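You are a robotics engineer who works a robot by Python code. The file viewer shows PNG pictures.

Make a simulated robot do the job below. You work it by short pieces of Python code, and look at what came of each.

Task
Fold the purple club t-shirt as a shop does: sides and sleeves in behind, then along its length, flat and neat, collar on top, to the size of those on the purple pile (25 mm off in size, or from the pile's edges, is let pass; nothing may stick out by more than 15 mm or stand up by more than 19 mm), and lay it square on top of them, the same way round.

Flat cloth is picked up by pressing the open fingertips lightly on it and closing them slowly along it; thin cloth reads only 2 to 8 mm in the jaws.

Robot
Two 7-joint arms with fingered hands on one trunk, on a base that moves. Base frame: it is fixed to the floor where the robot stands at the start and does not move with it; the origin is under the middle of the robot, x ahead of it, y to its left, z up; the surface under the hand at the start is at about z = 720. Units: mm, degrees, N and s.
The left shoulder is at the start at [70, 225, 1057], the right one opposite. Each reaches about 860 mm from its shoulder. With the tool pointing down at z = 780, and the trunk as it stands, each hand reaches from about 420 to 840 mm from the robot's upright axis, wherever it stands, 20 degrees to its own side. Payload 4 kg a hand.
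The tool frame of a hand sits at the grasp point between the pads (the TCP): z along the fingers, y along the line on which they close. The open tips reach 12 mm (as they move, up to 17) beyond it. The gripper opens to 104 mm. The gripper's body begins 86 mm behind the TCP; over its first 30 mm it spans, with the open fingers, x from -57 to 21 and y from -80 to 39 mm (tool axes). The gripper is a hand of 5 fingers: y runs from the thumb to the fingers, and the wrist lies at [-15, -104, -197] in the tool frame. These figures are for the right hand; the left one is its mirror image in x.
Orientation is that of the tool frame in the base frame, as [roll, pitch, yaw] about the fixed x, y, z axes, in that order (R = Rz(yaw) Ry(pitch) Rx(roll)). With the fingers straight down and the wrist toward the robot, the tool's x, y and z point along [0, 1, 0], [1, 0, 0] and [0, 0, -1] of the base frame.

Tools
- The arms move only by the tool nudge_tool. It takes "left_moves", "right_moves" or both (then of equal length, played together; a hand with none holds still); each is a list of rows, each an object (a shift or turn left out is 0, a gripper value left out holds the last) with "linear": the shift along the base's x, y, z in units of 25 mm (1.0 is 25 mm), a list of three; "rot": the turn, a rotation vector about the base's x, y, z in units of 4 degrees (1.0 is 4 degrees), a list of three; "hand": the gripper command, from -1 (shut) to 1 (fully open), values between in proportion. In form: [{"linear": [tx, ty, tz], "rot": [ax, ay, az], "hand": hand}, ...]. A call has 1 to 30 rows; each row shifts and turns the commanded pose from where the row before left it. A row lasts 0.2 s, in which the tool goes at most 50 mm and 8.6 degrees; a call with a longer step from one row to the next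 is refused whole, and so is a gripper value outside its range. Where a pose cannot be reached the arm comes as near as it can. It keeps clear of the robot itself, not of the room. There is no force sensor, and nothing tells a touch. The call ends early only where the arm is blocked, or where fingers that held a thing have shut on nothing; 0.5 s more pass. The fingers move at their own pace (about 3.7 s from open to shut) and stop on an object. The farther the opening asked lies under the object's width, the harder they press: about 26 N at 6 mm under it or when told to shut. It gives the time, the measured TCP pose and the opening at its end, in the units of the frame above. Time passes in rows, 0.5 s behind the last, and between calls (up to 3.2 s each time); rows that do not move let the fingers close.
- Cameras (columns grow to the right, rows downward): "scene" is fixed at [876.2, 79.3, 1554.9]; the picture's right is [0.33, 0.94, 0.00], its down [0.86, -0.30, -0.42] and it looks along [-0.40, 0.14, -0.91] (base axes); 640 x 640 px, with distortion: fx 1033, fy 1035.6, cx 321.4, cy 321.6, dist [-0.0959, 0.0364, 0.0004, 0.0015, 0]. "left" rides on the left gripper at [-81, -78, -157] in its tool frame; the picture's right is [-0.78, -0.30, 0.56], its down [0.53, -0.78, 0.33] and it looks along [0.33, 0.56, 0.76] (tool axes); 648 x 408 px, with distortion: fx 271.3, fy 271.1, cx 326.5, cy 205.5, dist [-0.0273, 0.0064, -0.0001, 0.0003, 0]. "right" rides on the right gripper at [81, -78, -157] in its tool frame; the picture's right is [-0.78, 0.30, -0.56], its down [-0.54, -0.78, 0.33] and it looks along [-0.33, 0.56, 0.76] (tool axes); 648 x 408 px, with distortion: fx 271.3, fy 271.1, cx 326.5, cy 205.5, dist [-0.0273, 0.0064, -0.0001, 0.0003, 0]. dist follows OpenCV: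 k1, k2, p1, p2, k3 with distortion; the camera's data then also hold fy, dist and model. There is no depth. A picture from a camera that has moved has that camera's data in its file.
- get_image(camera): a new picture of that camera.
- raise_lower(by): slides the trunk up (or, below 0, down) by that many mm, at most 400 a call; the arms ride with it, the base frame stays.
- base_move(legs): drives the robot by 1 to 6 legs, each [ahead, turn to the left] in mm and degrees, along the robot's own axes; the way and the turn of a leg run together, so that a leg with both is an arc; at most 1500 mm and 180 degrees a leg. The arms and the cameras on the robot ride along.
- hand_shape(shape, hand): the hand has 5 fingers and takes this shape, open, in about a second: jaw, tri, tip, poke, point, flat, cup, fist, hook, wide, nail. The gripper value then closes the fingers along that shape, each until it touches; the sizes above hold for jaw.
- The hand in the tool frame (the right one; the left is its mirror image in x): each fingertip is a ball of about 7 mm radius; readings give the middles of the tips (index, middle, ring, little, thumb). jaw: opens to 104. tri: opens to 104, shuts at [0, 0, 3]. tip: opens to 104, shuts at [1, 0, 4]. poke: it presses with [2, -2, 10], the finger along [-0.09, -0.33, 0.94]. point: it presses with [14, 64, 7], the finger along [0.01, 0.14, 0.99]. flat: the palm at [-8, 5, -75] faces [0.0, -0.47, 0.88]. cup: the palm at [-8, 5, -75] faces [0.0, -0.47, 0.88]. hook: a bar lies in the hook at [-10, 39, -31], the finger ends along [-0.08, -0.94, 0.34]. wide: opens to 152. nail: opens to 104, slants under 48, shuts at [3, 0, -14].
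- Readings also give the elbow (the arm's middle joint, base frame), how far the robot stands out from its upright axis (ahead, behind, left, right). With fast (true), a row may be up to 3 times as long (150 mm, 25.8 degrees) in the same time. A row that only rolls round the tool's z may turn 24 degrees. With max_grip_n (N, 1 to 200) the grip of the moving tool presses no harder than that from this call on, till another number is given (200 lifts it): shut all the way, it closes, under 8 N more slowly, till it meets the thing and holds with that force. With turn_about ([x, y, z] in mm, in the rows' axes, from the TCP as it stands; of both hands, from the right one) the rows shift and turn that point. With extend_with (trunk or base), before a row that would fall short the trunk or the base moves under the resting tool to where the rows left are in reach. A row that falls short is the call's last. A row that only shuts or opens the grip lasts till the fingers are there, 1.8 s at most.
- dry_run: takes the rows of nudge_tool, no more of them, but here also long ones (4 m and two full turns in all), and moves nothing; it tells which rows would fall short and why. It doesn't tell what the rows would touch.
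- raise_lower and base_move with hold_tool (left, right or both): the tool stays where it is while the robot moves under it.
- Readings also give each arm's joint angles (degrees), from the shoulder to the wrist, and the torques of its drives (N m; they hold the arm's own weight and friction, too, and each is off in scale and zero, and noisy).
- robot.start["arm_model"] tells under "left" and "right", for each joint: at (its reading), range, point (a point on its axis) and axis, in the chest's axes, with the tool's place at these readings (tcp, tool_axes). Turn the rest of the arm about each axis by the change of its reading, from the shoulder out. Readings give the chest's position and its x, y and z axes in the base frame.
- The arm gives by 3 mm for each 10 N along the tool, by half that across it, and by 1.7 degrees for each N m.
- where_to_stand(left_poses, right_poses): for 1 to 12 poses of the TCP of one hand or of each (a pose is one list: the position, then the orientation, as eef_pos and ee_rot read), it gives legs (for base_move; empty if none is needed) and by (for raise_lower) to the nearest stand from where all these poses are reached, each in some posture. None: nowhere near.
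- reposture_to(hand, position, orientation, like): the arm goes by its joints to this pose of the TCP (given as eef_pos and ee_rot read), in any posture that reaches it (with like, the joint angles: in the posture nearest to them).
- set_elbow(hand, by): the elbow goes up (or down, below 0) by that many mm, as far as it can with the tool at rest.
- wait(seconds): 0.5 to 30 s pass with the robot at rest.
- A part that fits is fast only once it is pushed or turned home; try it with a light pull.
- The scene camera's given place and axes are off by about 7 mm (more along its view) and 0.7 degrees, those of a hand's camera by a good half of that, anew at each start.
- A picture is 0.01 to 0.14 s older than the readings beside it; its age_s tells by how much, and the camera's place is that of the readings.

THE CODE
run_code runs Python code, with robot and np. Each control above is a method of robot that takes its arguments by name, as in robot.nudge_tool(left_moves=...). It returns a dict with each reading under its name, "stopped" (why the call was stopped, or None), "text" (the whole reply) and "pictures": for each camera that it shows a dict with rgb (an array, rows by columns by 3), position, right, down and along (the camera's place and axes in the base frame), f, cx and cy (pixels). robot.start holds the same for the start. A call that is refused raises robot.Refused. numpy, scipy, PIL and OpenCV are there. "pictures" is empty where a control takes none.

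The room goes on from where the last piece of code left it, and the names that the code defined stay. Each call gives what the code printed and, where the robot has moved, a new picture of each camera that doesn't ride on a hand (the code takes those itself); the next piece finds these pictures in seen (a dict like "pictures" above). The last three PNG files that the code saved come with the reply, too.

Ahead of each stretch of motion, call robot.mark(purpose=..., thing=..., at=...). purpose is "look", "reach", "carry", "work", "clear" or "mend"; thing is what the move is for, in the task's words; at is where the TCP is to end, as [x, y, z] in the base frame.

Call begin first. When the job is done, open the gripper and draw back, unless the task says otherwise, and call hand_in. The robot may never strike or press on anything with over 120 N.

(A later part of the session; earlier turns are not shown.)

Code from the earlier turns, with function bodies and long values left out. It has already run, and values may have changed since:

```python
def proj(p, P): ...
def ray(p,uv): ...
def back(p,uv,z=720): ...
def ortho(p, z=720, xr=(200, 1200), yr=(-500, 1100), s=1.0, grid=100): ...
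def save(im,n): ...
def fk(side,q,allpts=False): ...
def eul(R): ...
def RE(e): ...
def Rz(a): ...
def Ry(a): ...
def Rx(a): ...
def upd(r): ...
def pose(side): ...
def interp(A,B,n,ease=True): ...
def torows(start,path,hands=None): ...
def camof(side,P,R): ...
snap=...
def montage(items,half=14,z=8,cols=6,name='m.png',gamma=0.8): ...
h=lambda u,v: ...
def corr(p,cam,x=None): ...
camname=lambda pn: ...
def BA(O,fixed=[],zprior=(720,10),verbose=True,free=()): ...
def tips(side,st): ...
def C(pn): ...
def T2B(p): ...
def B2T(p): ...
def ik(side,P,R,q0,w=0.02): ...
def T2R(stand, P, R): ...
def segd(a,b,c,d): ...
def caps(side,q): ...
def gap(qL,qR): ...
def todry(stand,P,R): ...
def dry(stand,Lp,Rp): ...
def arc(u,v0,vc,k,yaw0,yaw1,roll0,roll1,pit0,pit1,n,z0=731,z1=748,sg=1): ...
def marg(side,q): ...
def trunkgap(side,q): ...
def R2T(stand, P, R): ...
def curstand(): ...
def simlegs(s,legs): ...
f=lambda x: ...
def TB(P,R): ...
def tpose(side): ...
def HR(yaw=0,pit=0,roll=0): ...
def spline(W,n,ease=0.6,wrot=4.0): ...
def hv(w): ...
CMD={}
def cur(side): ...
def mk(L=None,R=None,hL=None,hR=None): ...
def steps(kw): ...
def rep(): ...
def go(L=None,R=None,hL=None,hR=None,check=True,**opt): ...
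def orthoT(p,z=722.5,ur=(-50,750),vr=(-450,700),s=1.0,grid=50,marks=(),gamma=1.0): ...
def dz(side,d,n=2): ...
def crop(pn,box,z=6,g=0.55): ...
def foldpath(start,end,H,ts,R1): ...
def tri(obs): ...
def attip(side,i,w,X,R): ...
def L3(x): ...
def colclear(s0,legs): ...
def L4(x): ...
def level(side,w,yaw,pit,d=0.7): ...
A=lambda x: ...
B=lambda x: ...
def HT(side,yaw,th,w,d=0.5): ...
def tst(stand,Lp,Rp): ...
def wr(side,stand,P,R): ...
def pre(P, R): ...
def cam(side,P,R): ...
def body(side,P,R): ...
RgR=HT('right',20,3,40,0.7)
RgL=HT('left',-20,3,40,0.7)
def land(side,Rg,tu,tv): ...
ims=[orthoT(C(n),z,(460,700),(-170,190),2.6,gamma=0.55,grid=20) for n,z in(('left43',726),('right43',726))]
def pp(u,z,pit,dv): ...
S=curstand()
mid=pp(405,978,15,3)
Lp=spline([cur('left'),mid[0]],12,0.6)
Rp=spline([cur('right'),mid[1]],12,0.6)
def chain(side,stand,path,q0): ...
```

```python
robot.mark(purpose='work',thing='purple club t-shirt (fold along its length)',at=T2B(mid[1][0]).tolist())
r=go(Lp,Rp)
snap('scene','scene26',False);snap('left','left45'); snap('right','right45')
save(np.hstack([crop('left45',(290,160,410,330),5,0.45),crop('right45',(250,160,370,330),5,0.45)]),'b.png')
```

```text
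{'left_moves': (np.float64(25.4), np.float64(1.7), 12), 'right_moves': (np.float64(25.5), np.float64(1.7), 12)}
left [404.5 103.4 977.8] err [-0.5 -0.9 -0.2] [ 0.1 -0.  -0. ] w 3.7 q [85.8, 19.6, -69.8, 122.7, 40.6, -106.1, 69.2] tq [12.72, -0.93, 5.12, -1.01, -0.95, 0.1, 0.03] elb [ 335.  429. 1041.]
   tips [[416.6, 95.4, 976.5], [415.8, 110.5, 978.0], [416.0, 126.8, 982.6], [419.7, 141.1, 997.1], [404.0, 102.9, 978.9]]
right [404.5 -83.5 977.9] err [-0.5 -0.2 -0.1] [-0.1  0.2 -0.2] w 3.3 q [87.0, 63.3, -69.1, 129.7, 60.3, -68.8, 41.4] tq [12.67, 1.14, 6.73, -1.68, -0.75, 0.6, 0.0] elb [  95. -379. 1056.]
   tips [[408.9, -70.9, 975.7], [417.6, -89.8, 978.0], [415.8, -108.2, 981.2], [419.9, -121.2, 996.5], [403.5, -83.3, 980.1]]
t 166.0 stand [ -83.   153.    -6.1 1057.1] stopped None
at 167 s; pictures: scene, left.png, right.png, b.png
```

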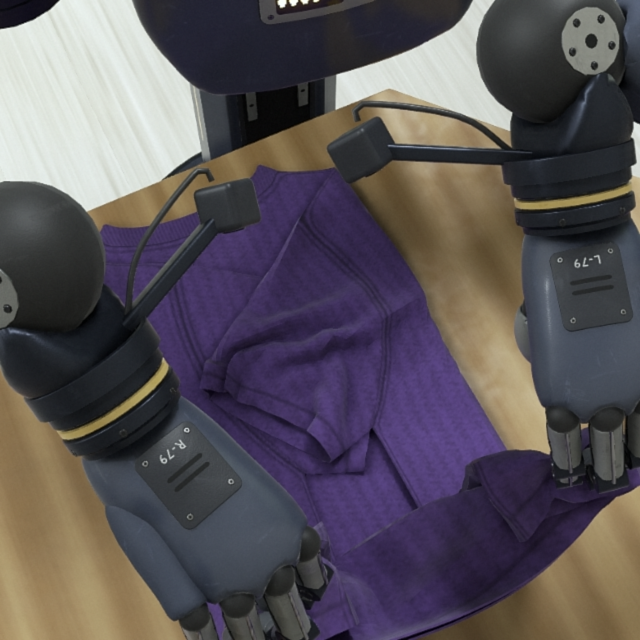

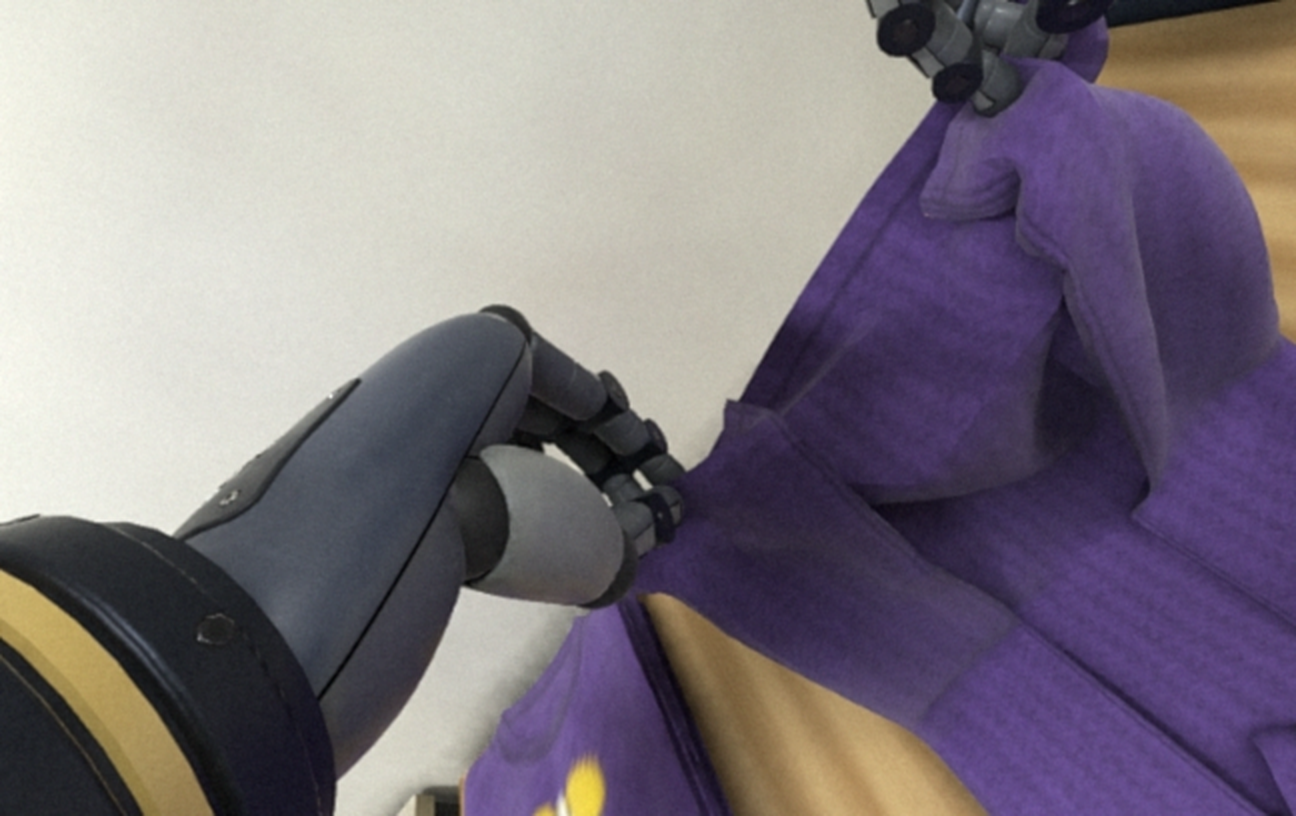

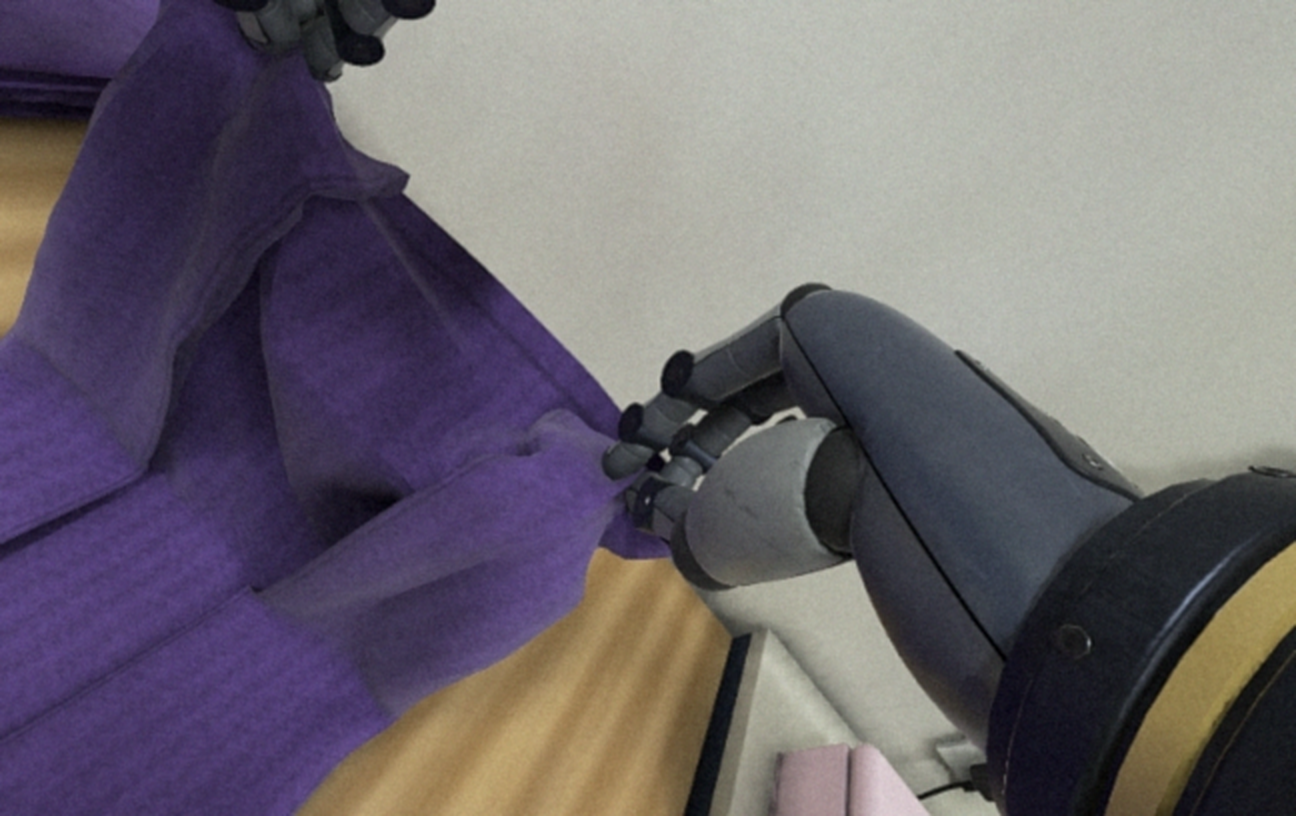

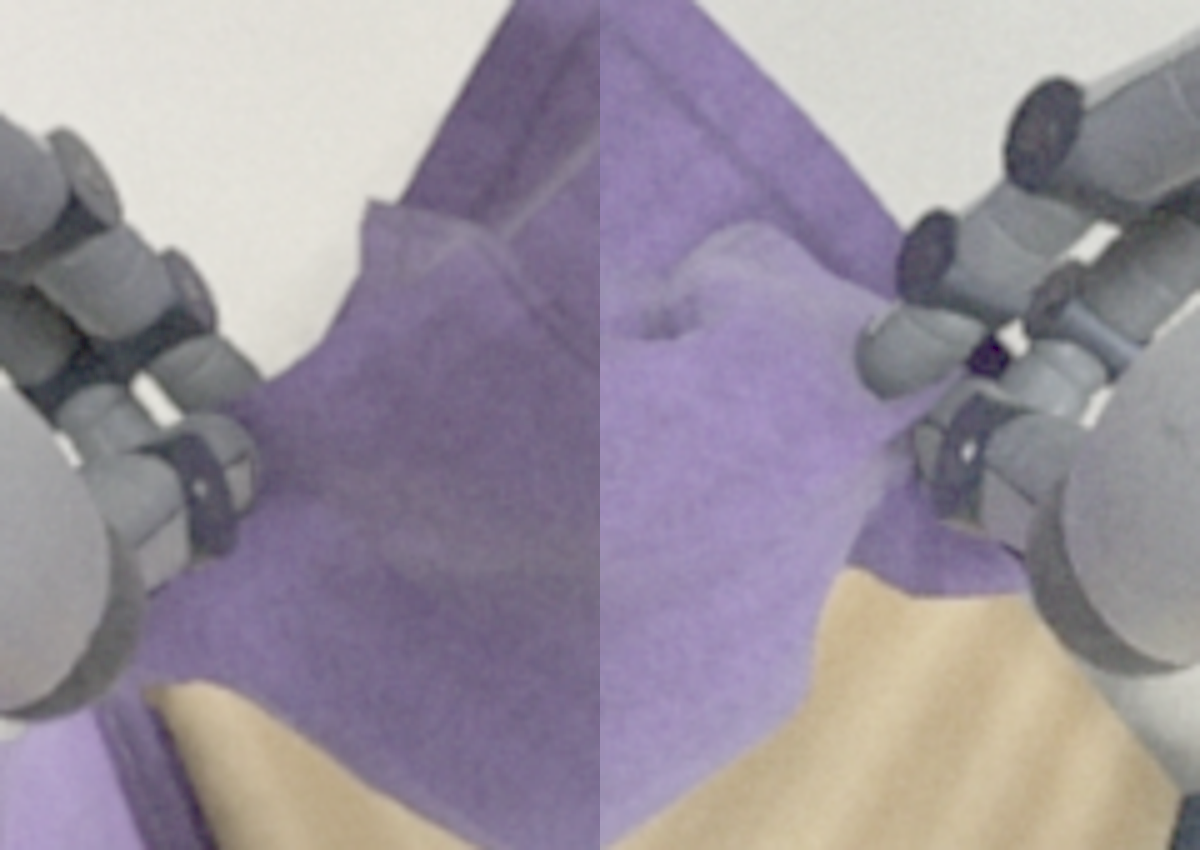

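```python
robot.mark(purpose='work',thing='purple club t-shirt (fold along its length)',at=T2B(mid[1][0]).tolist())
r=upd(robot.base_move(legs=[[-295,0]],hold_tool='both')); print(r['text'][:300]); rep(); CMD.clear()
snap('scene','scene27',False);snap('left','left46'); snap('right','right46')
```

```text
time: 173.8
left_eef_pos: [758.3, 273.2, 978.3]
left_ee_rot: [163.5, -8.1, 78.3]
left_gripper_width: 3.7
left_shape: jaw
left_fingertips: [[-3.8, 13.3, 4.7], [10.3, 7.8, 3.6], [26.3, 3.6, -0.1], [42.9, 6.1, -12.2], [-0.1, 0.5, -1.2]]
left_joint angles: [89.7, 2.5, -69.4, 47.9, 42.1, -61.9, 31.3]
lef
left [403.5 102.8 978.3] err [-1.5 -1.5  0.3] [ 0.  -0.2  0.1] w 3.7 q [89.7, 2.5, -69.4, 47.9, 42.1, -61.9, 31.3] tq [17.94, -0.58, 3.53, 1.64, -0.7, 0.82, 0.08] elb [  44.  362. 1064.]
   tips [[415.7, 94.9, 977.0], [414.8, 110.0, 978.5], [415.0, 126.3, 983.1], [418.6, 140.5, 997.6], [403.5, 102.5, 979.6]]
right [403.5 -84.1 978. ] err [-1.5 -0.8  0. ] [-0.3 -0.1 -0.1] w 3.3 q [89.8, 24.6, -70.3, 50.0, 71.8, -51.0, -4.1] tq [21.75, -0.16, 5.81, 1.27, -0.16, 1.06, 0.03] elb [ -41. -198. 1064.]
   tips [[407.9, -71.5, 975.7], [416.6, -90.4, 978.2], [414.8, -108.8, 981.4], [418.9, -121.7, 996.8], [402.5, -83.9, 980.2]]
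t 173.8 stand [-378.6  186.7   -6.4 1058.1] stopped None
at 174 s; pictures: scene, left.png, right.png
```

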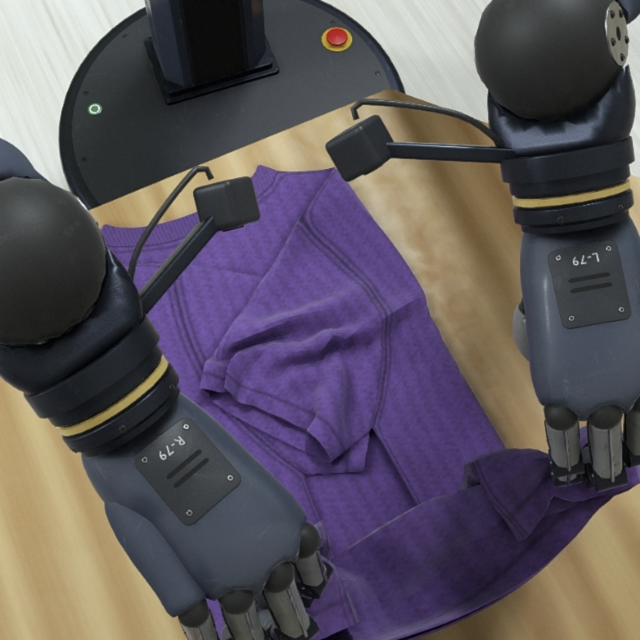

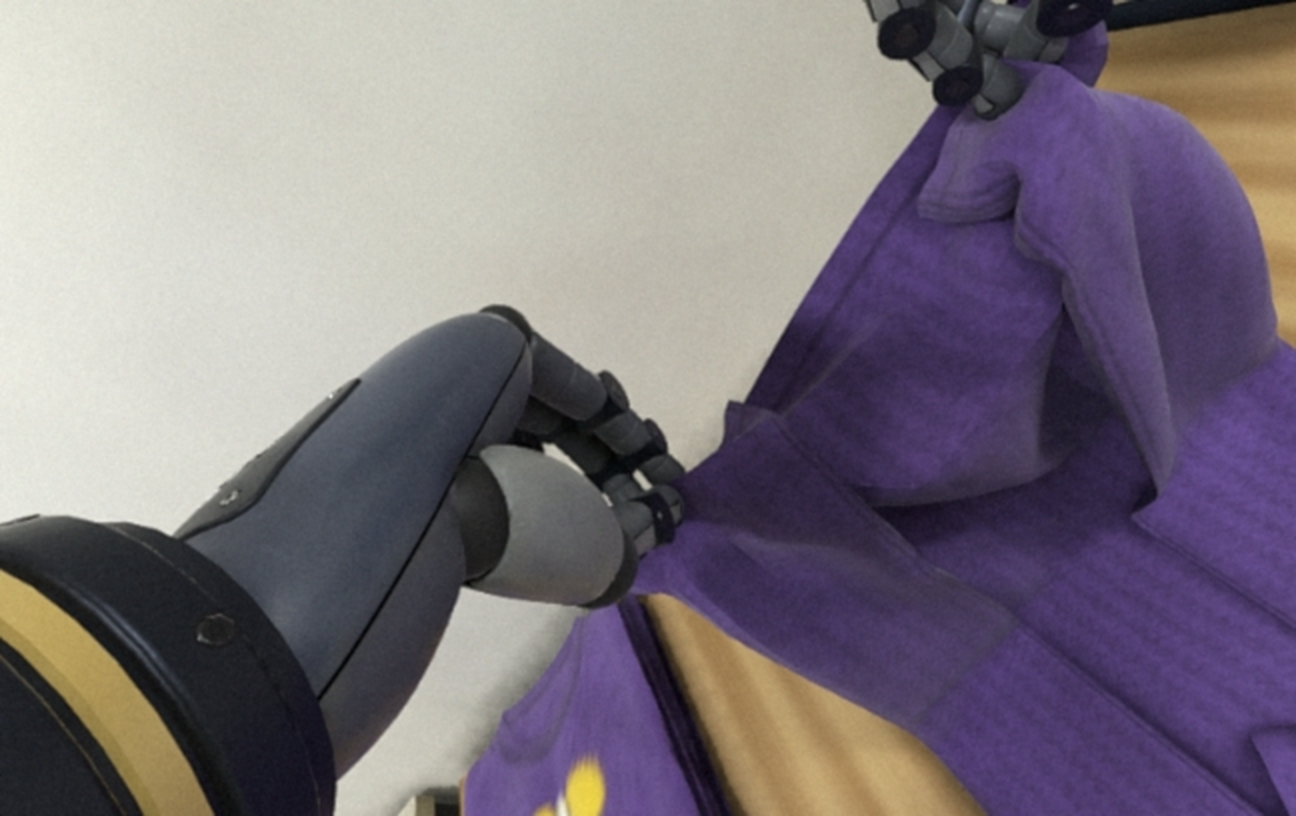

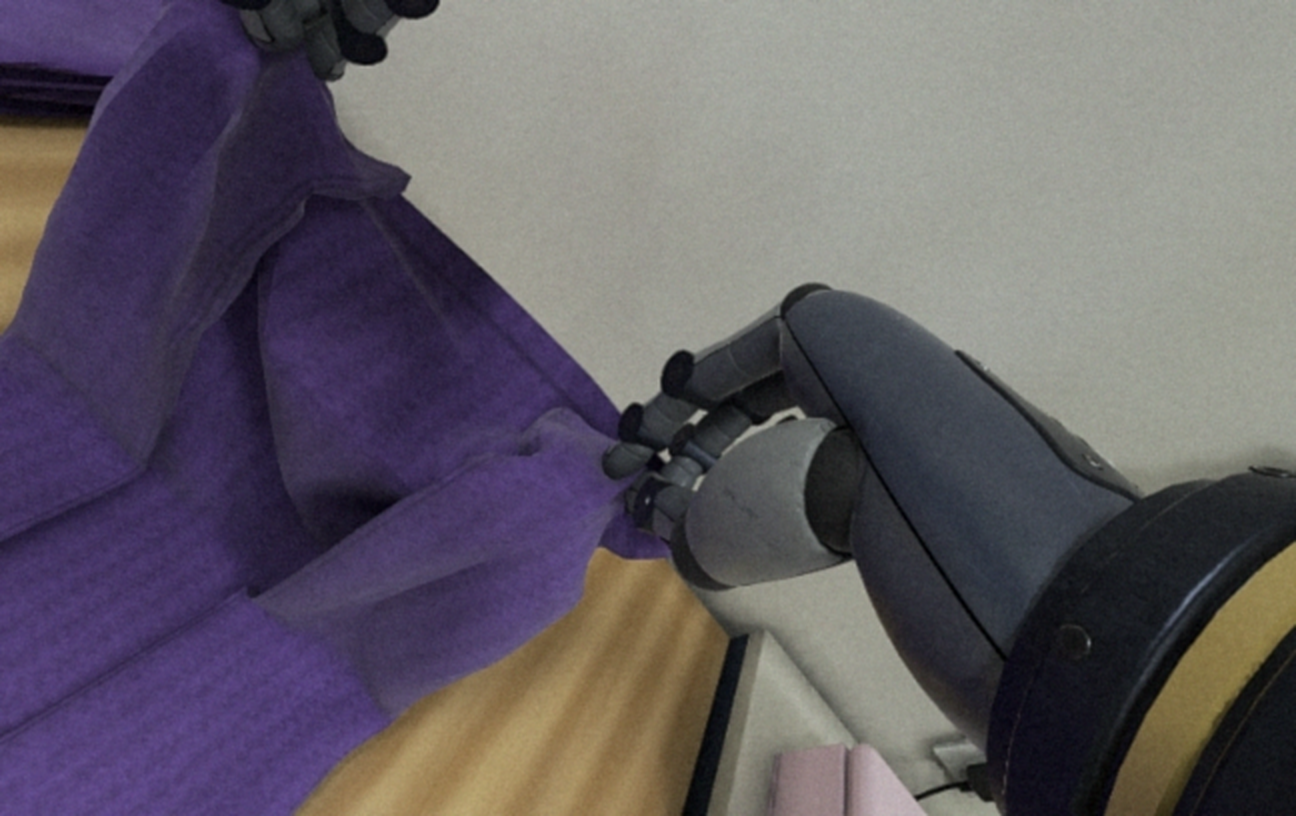

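```python
ims=[orthoT(C(n),z,(240,520),(-190,210),1.7,gamma=0.55,grid=20) for n,z in(('left46',727),('right46',727))]
save(np.hstack(ims),'a.png')
print(tri([('left46',h(1136,515)),('right46',h(250,592))]),tri([('left46',h(1020,622)),('right46',h(146,468))]))
print('L flap corner',tri([('left46',h(729,402)),('right46',h(410,177))]))
```

```text
(array([389.5, -21.6, 729.6]), [0.6, 0.6]) (array([390.5,  62.6, 739.3]), [0.1, 0.1])
L flap corner (array([435.6,  61.5, 960.2]), [0.2, 0.2])
at 174 s; pictures: a.png
```

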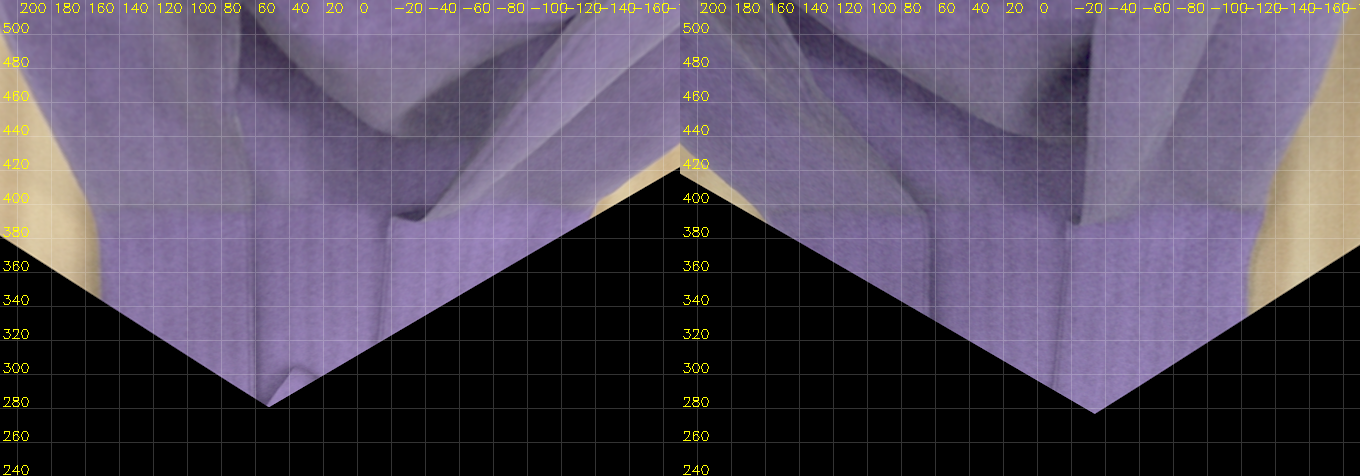

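```python
def pq(u,z,pit,dv,sp=0): return (np.array([u,101.3+dv+sp,z]),Ry(-pit)@RgL),(np.array([u,-86.3+dv-sp,z]),Ry(-pit)@RgR)
way=[pq(362,1005,17,4,8),pq(310,984,21,5,14),pq(190,866,28,7,14)]
Lp=spline([cur('left')]+[w[0] for w in way],16,0.5); Rp=spline([cur('right')]+[w[1] for w in way],16,0.5)
robot.mark(purpose='work',thing='purple club t-shirt (fold along its length)',at=T2B(Rp[-1][0]).tolist())
r=go(Lp,Rp)
snap('scene','scene28');snap('left','left47'); snap('right','right47')
```

```text
{'left_moves': (np.float64(21.8), np.float64(1.5), 16), 'right_moves': (np.float64(21.7), np.float64(1.5), 16)}
left [189.1 122.3 865.8] err [-0.9 -0.  -0.2] [-0.   0.3 -0. ] w 3.7 q [71.8, 21.9, -83.8, 113.9, 8.5, -88.2, 69.6] tq [13.01, -0.21, 5.38, 1.36, -1.12, 0.13, 0.05] elb [ 24. 474. 962.]
   tips [[201.2, 114.3, 867.2], [200.1, 129.4, 868.5], [199.3, 145.7, 873.0], [199.8, 160.0, 887.9], [188.8, 122.0, 867.0]]
right [189.9 -93.7 866.5] err [-0.1 -0.4  0.5] [ 0.2 -0.2 -0.2] w 3.3 q [60.9, 64.1, -68.9, 119.1, 24.5, -42.0, 46.4] tq [12.48, 3.77, 7.33, 1.59, -0.76, 0.55, 0.07] elb [-222. -347.  986.]
   tips [[194.6, -81.1, 865.4], [202.5, -100.0, 869.6], [200.0, -118.5, 872.2], [200.5, -131.5, 888.0], [188.4, -93.5, 868.4]]
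t 177.9 stand [-378.5  186.7   -6.4 1058. ] stopped None
at 178 s; pictures: scene, scene.png, left.png, right.png
```

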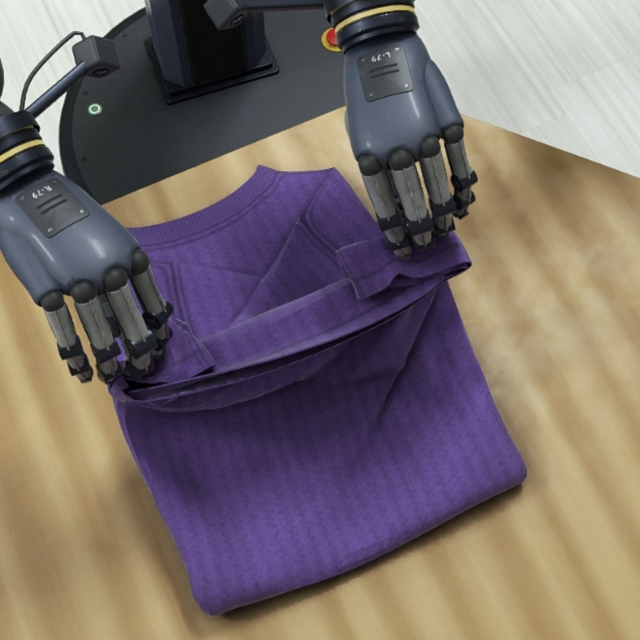

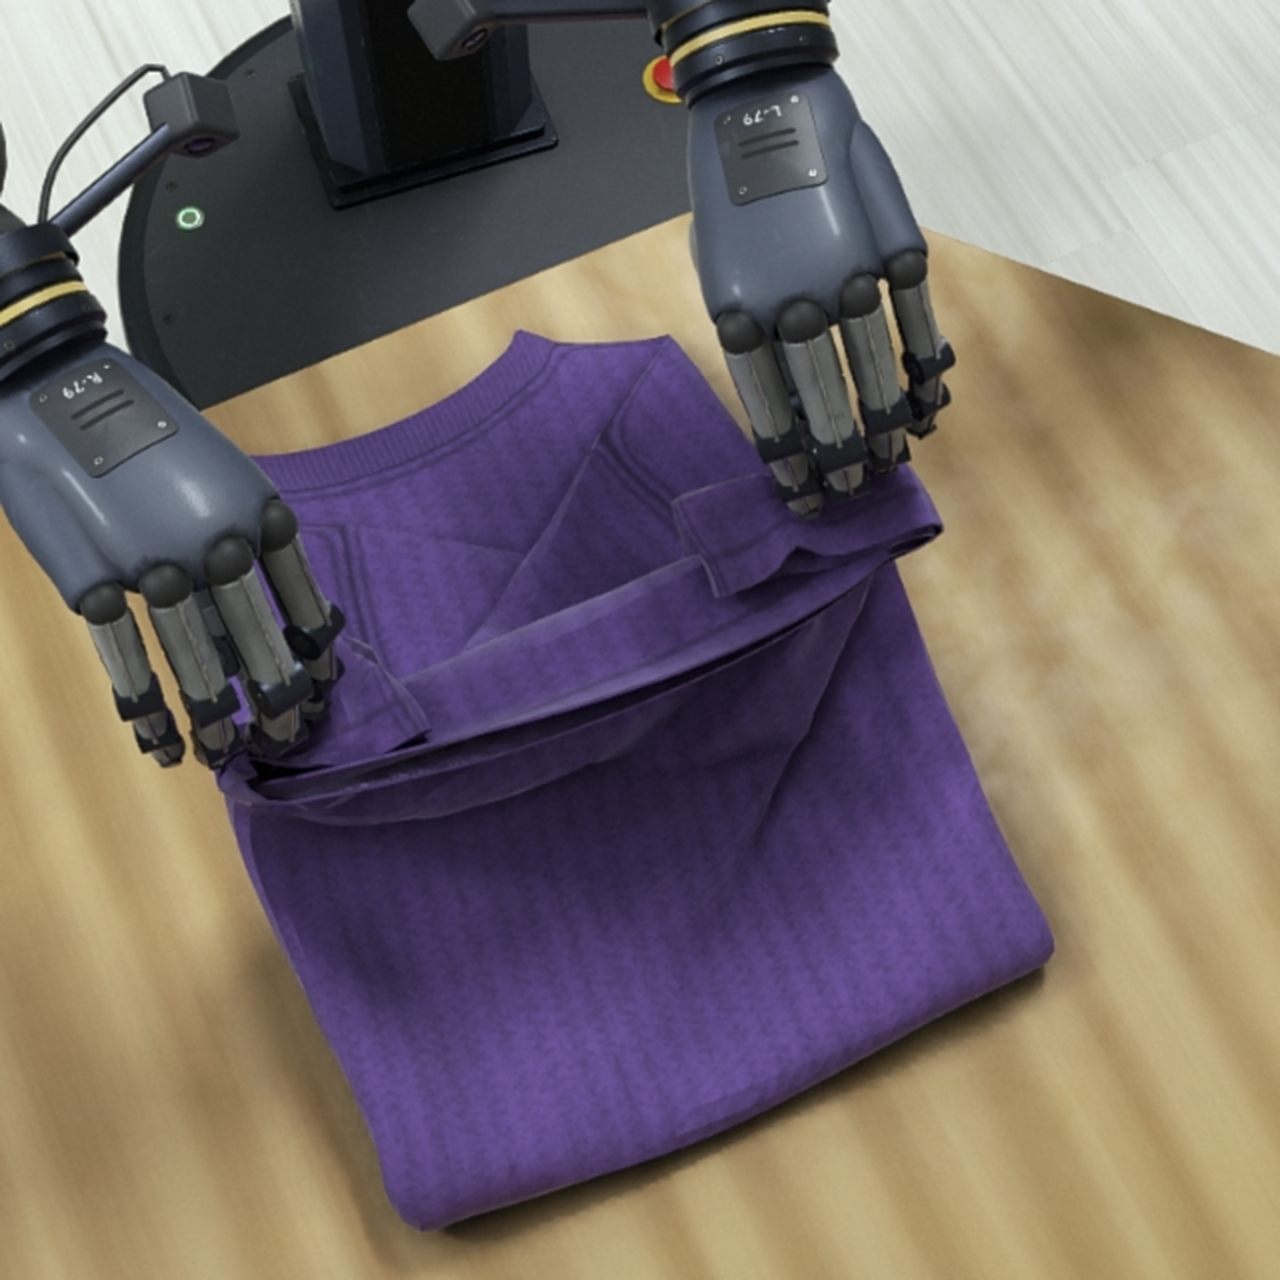

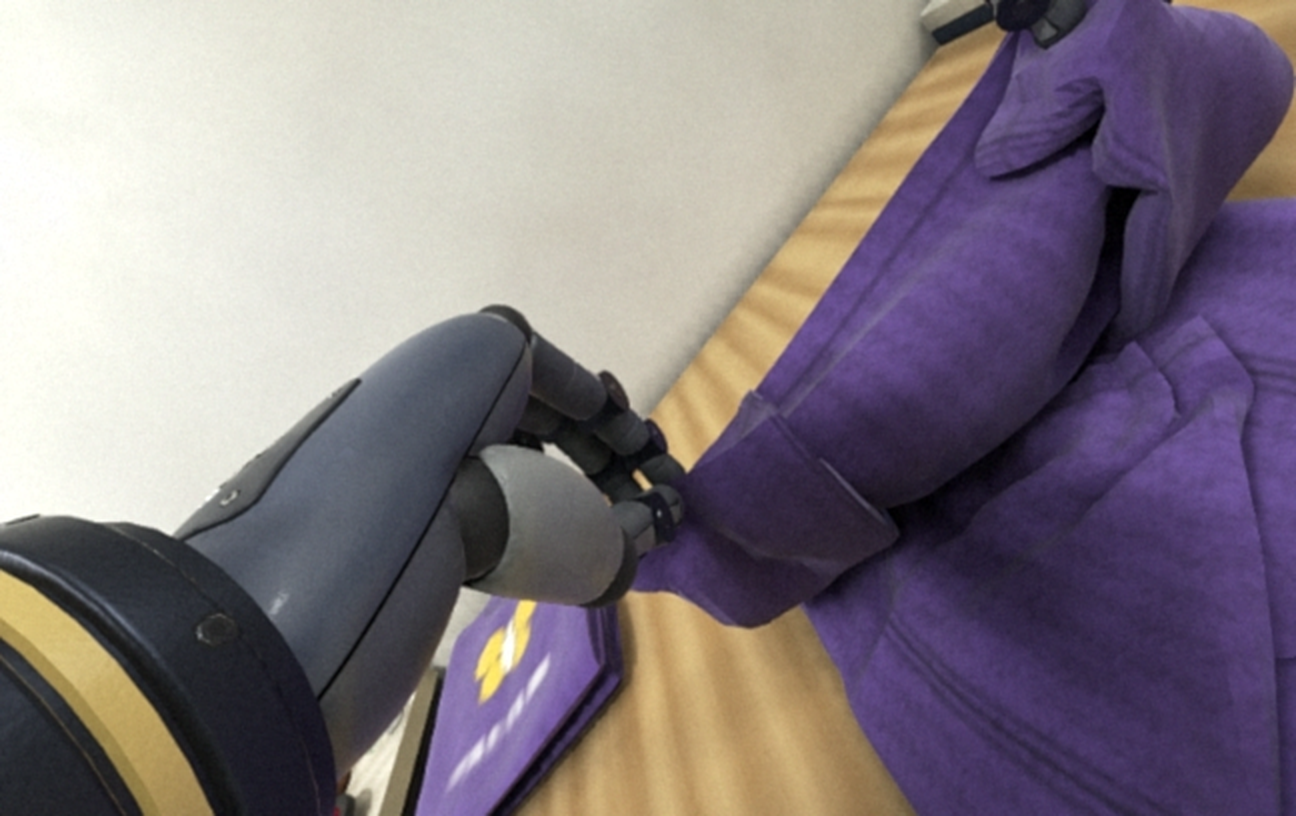

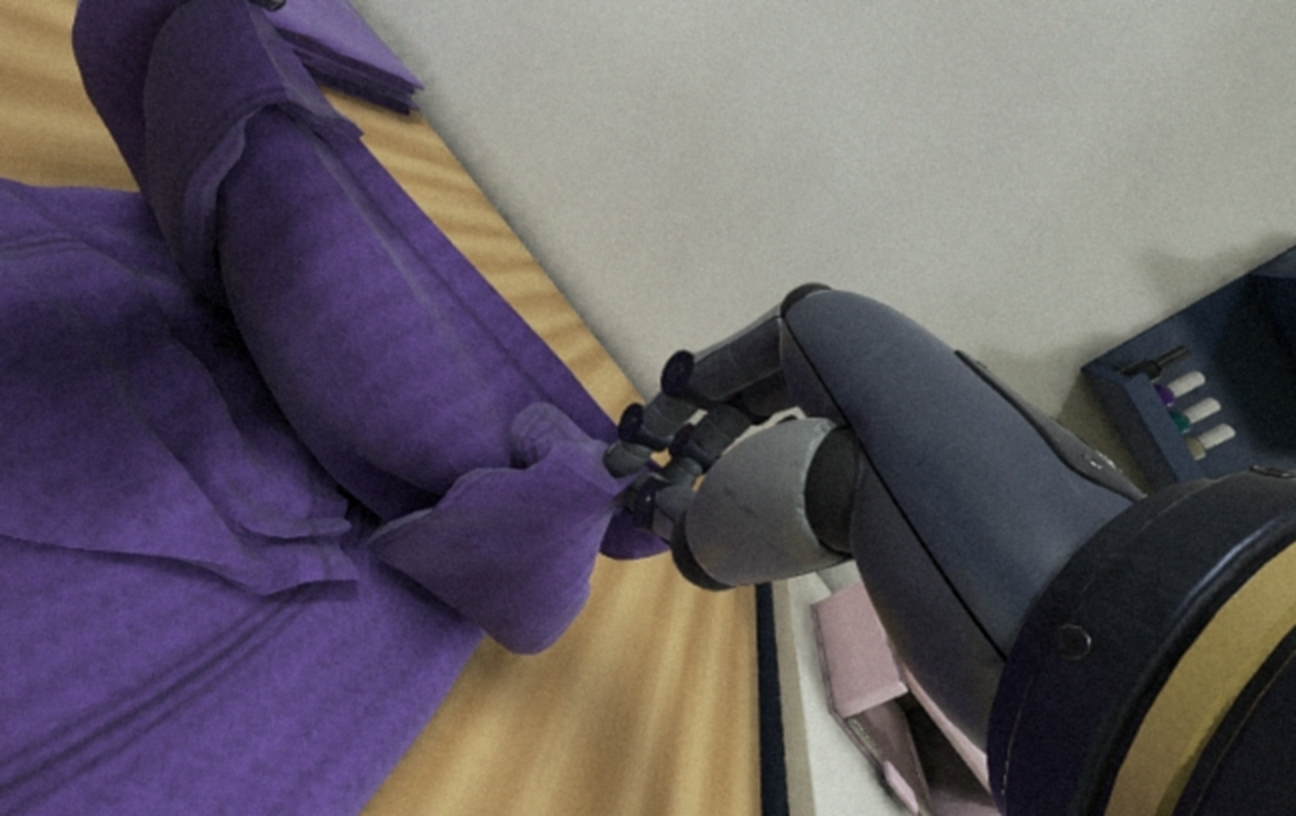

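```python
save(orthoT(C('scene28'),733,(-30,420),(-200,230),2.2,gamma=0.65,grid=20),'a.png')
print(B2T(back(C('scene28'),[h(425,1230),h(600,1180),h(750,1115),h(900,1035),h(1050,962)],733)).round(1))
print('pile',B2T(back(C('left47'),[h(605,665),h(520,760),h(585,605)],753)).round(1))
```

```text
[[ 354.9 -120.   733. ]
 [ 367.2  -51.9  733. ]
 [ 370.5   11.3  733. ]
 [ 368.8   79.   733. ]
 [ 369.7  147.5  733. ]]
pile [[331.7 289.  753. ]
 [335.7 396.5 753. ]
 [417.5 305.9 753. ]]
at 178 s; pictures: a.png
```

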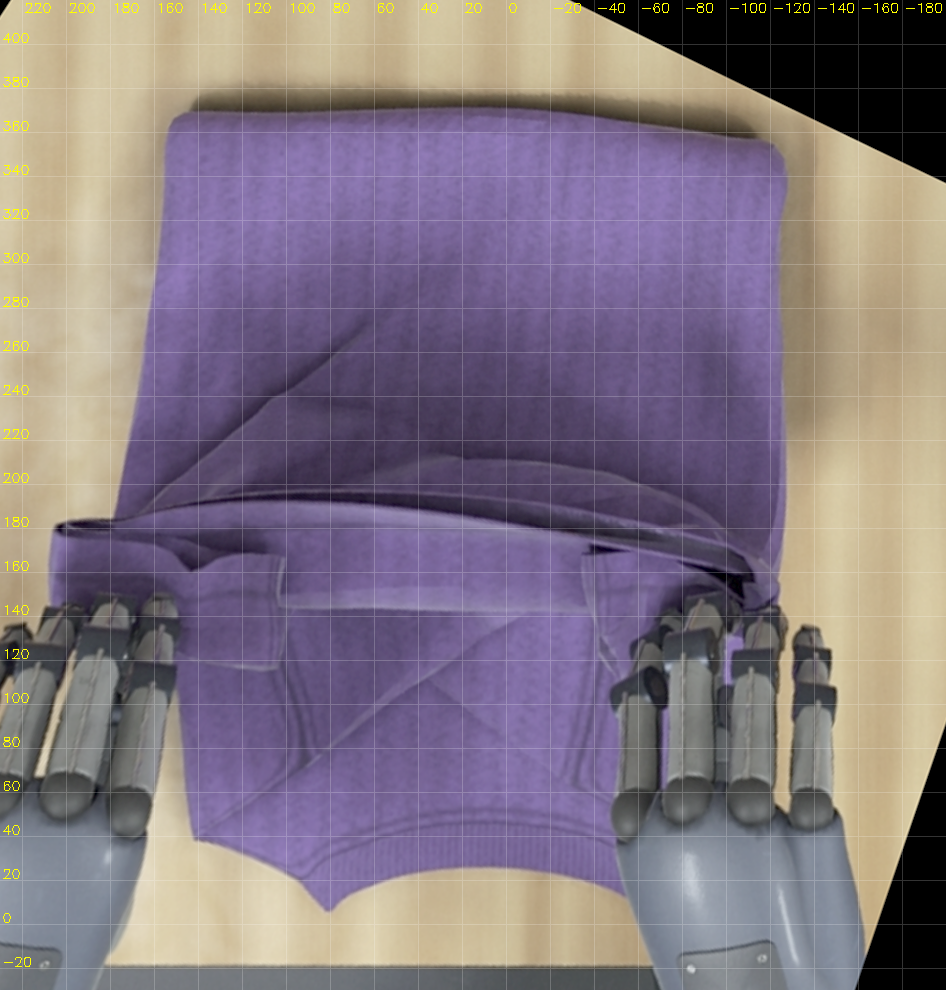

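```python
def pq2(uL,uR,z,pit,dv,sp=0): return (np.array([uL,101.3+dv+sp,z]),Ry(-pit)@RgL),(np.array([uR,-86.3+dv-sp,z]),Ry(-pit)@RgR)
way=[pq2(124,126,812,32,5,8),pq2(72,76,768,35,4,3)]
Lp=spline([cur('left')]+[w[0] for w in way],10,0.6); Rp=spline([cur('right')]+[w[1] for w in way],10,0.6)
robot.mark(purpose='work',thing='purple club t-shirt (fold along its length)',at=T2B(Rp[-1][0]).tolist())
r=go(Lp,Rp)
snap('scene','scene29',False);snap('left','left48'); snap('right','right48')
save(orthoT(C('scene29'),733,(-30,420),(-200,230),2.2,gamma=0.65,grid=20),'a.png')
```

```text
{'left_moves': (np.float64(20.4), np.float64(1.0), 10), 'right_moves': (np.float64(20.0), np.float64(1.0), 10)}
left [ 71.7 108.  768.2] err [-0.3 -0.3  0.2] [-0.2 -0.2 -0.2] w 3.7 q [58.1, 14.8, -102.3, 120.2, -19.6, -103.6, 80.6] tq [9.76, -2.37, 4.01, 3.07, -1.25, -0.17, 0.12] elb [ -7. 439. 883.]
   tips [[83.6, 100.0, 771.2], [82.4, 115.1, 772.3], [81.0, 131.4, 776.6], [79.6, 145.7, 791.4], [71.3, 107.7, 769.4]]
right [ 75.2 -84.7 768.5] err [-0.8  0.6  0.5] [ 0.2 -0.  -0.1] w 3.2 q [28.4, 72.8, -67.0, 131.9, -29.7, -42.0, 80.6] tq [7.85, 7.55, 5.34, 3.85, -0.81, -0.1, 0.02] elb [-306. -359.  961.]
   tips [[80.1, -72.1, 768.0], [87.4, -91.0, 773.1], [84.7, -109.4, 775.4], [83.3, -122.5, 791.1], [73.5, -84.5, 770.2]]
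t 180.7 stand [-378.5  186.7   -6.4 1058.2] stopped None
at 181 s; pictures: scene, left.png, right.png, a.png
```

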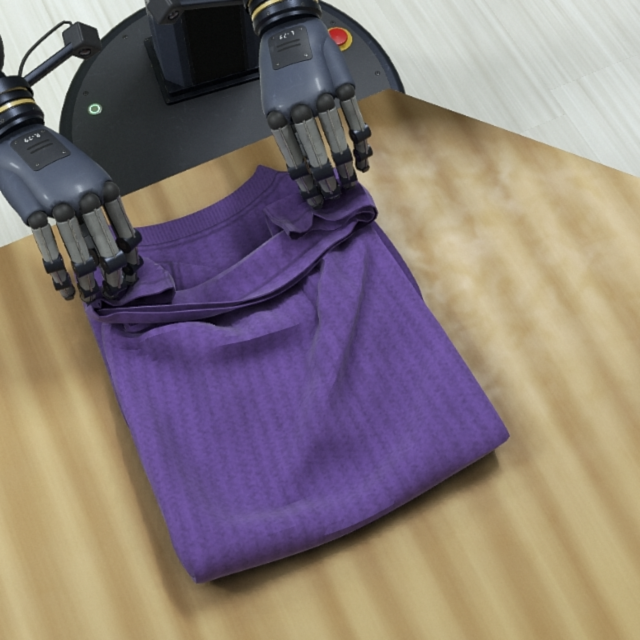

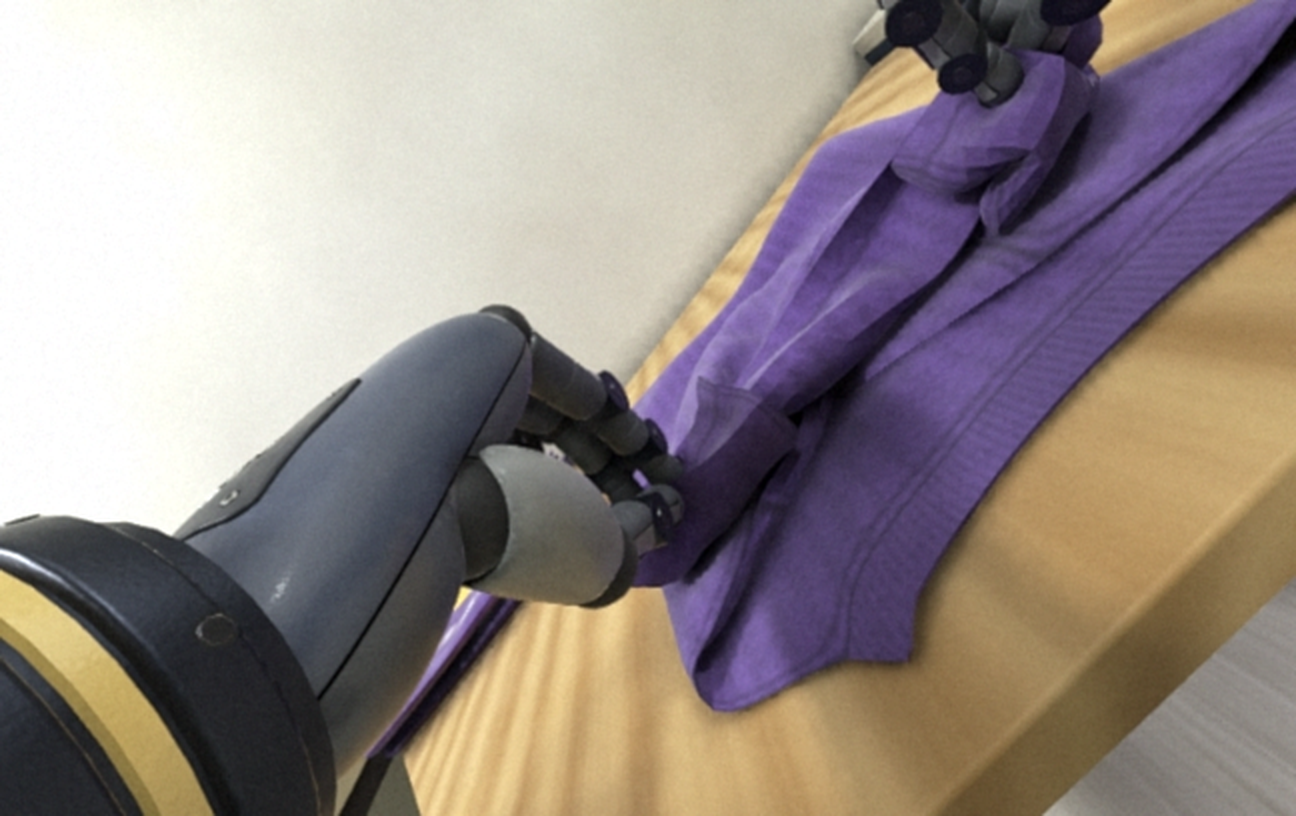

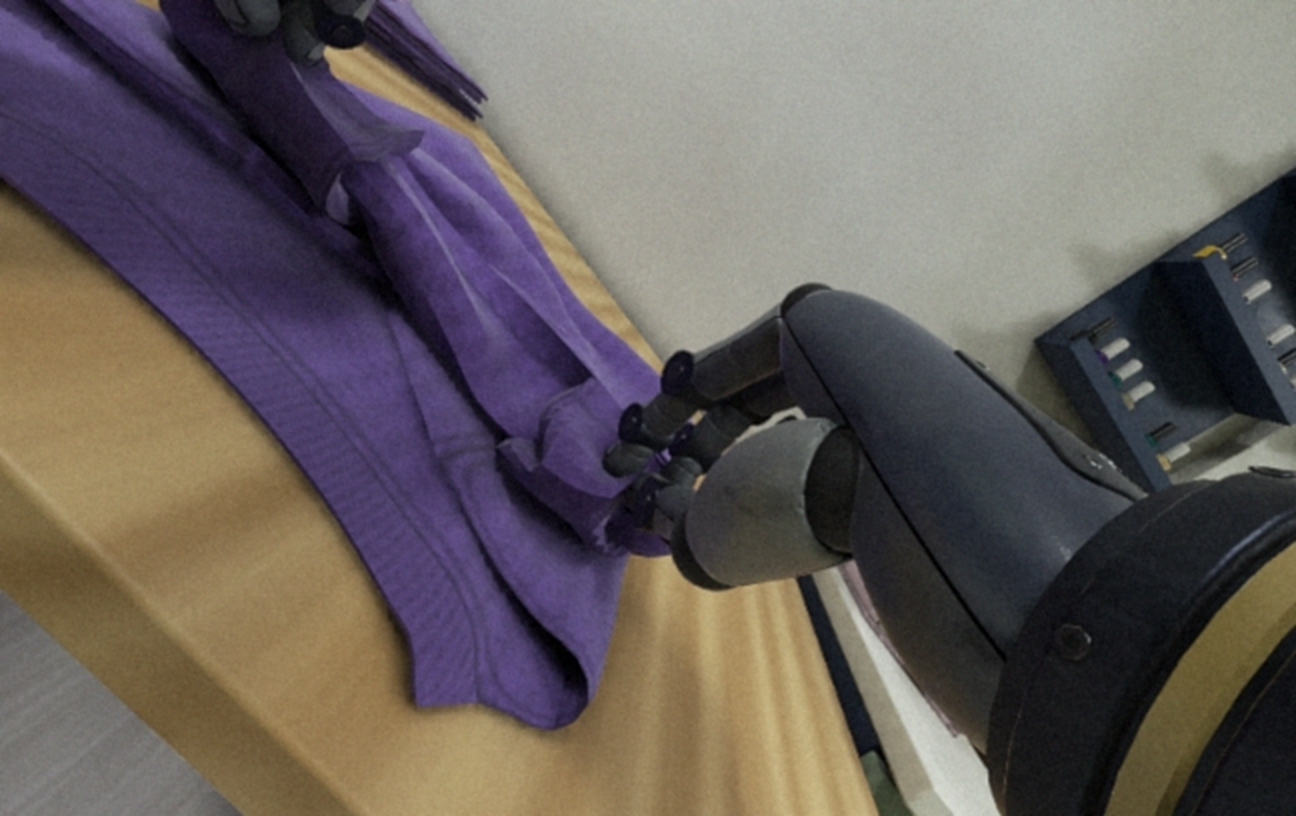

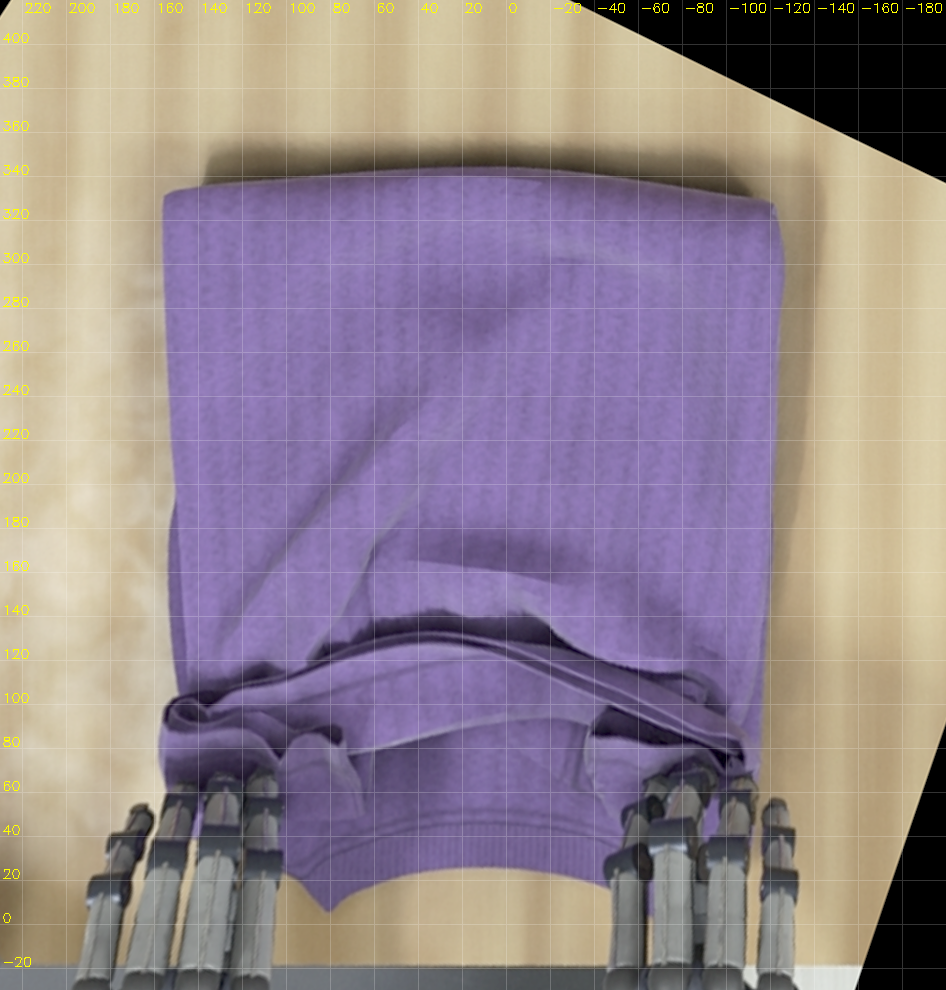

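```python
a=pq2(78,83,763,35,4,3); b=pq2(76,81,790,33,4,3); c=pq2(110,112,875,20,4,12)
Lp=spline([cur('left'),a[0]],2,0.3)+[a[0]]*3+spline([a[0],b[0],c[0]],10,0.6)
Rp=spline([cur('right'),a[1]],2,0.3)+[a[1]]*3+spline([a[1],b[1],c[1]],10,0.6)
hs=[None,None,hv(30)]+[None]*5+[hv(60)]
robot.mark(purpose='clear',thing='purple club t-shirt (hem)',at=T2B(Rp[-1][0]).tolist())
r=go(Lp,Rp,hs,hs)
snap('scene','scene30');snap('left','left49'); snap('right','right49')
```

```text
{'left_moves': (np.float64(15.7), np.float64(2.2), 15), 'right_moves': (np.float64(15.6), np.float64(2.2), 15)}
left [110.3 117.1 875. ] err [ 0.3 -0.2  0. ] [-0.   0.1 -0.3] w 59.4 q [67.8, 17.6, -77.1, 123.8, 14.5, -103.1, 67.6] tq [11.87, -1.58, 4.47, 1.69, -1.17, 0.23, 0.12] elb [ 21. 452. 941.]
   tips [[142.5, 99.4, 882.7], [147.1, 114.7, 885.9], [152.2, 129.3, 891.5], [152.8, 143.6, 907.3], [78.2, 130.9, 859.1]]
right [111.4 -93.9 875.9] err [-0.6  0.4  0.9] [-0.  0. -0.] w 59.2 q [59.2, 72.6, -63.5, 131.9, 37.5, -50.8, 42.6] tq [9.54, 5.39, 6.77, 0.89, -0.72, 0.72, 0.06] elb [-264. -363. 1006.]
   tips [[143.0, -75.4, 884.0], [148.3, -91.6, 887.0], [151.5, -107.3, 893.5], [153.8, -120.5, 908.1], [79.5, -107.2, 858.4]]
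t 185.1 stand [-378.5  186.7   -6.4 1057.9] stopped None
at 185 s; pictures: scene, scene.png, left.png, right.png
```

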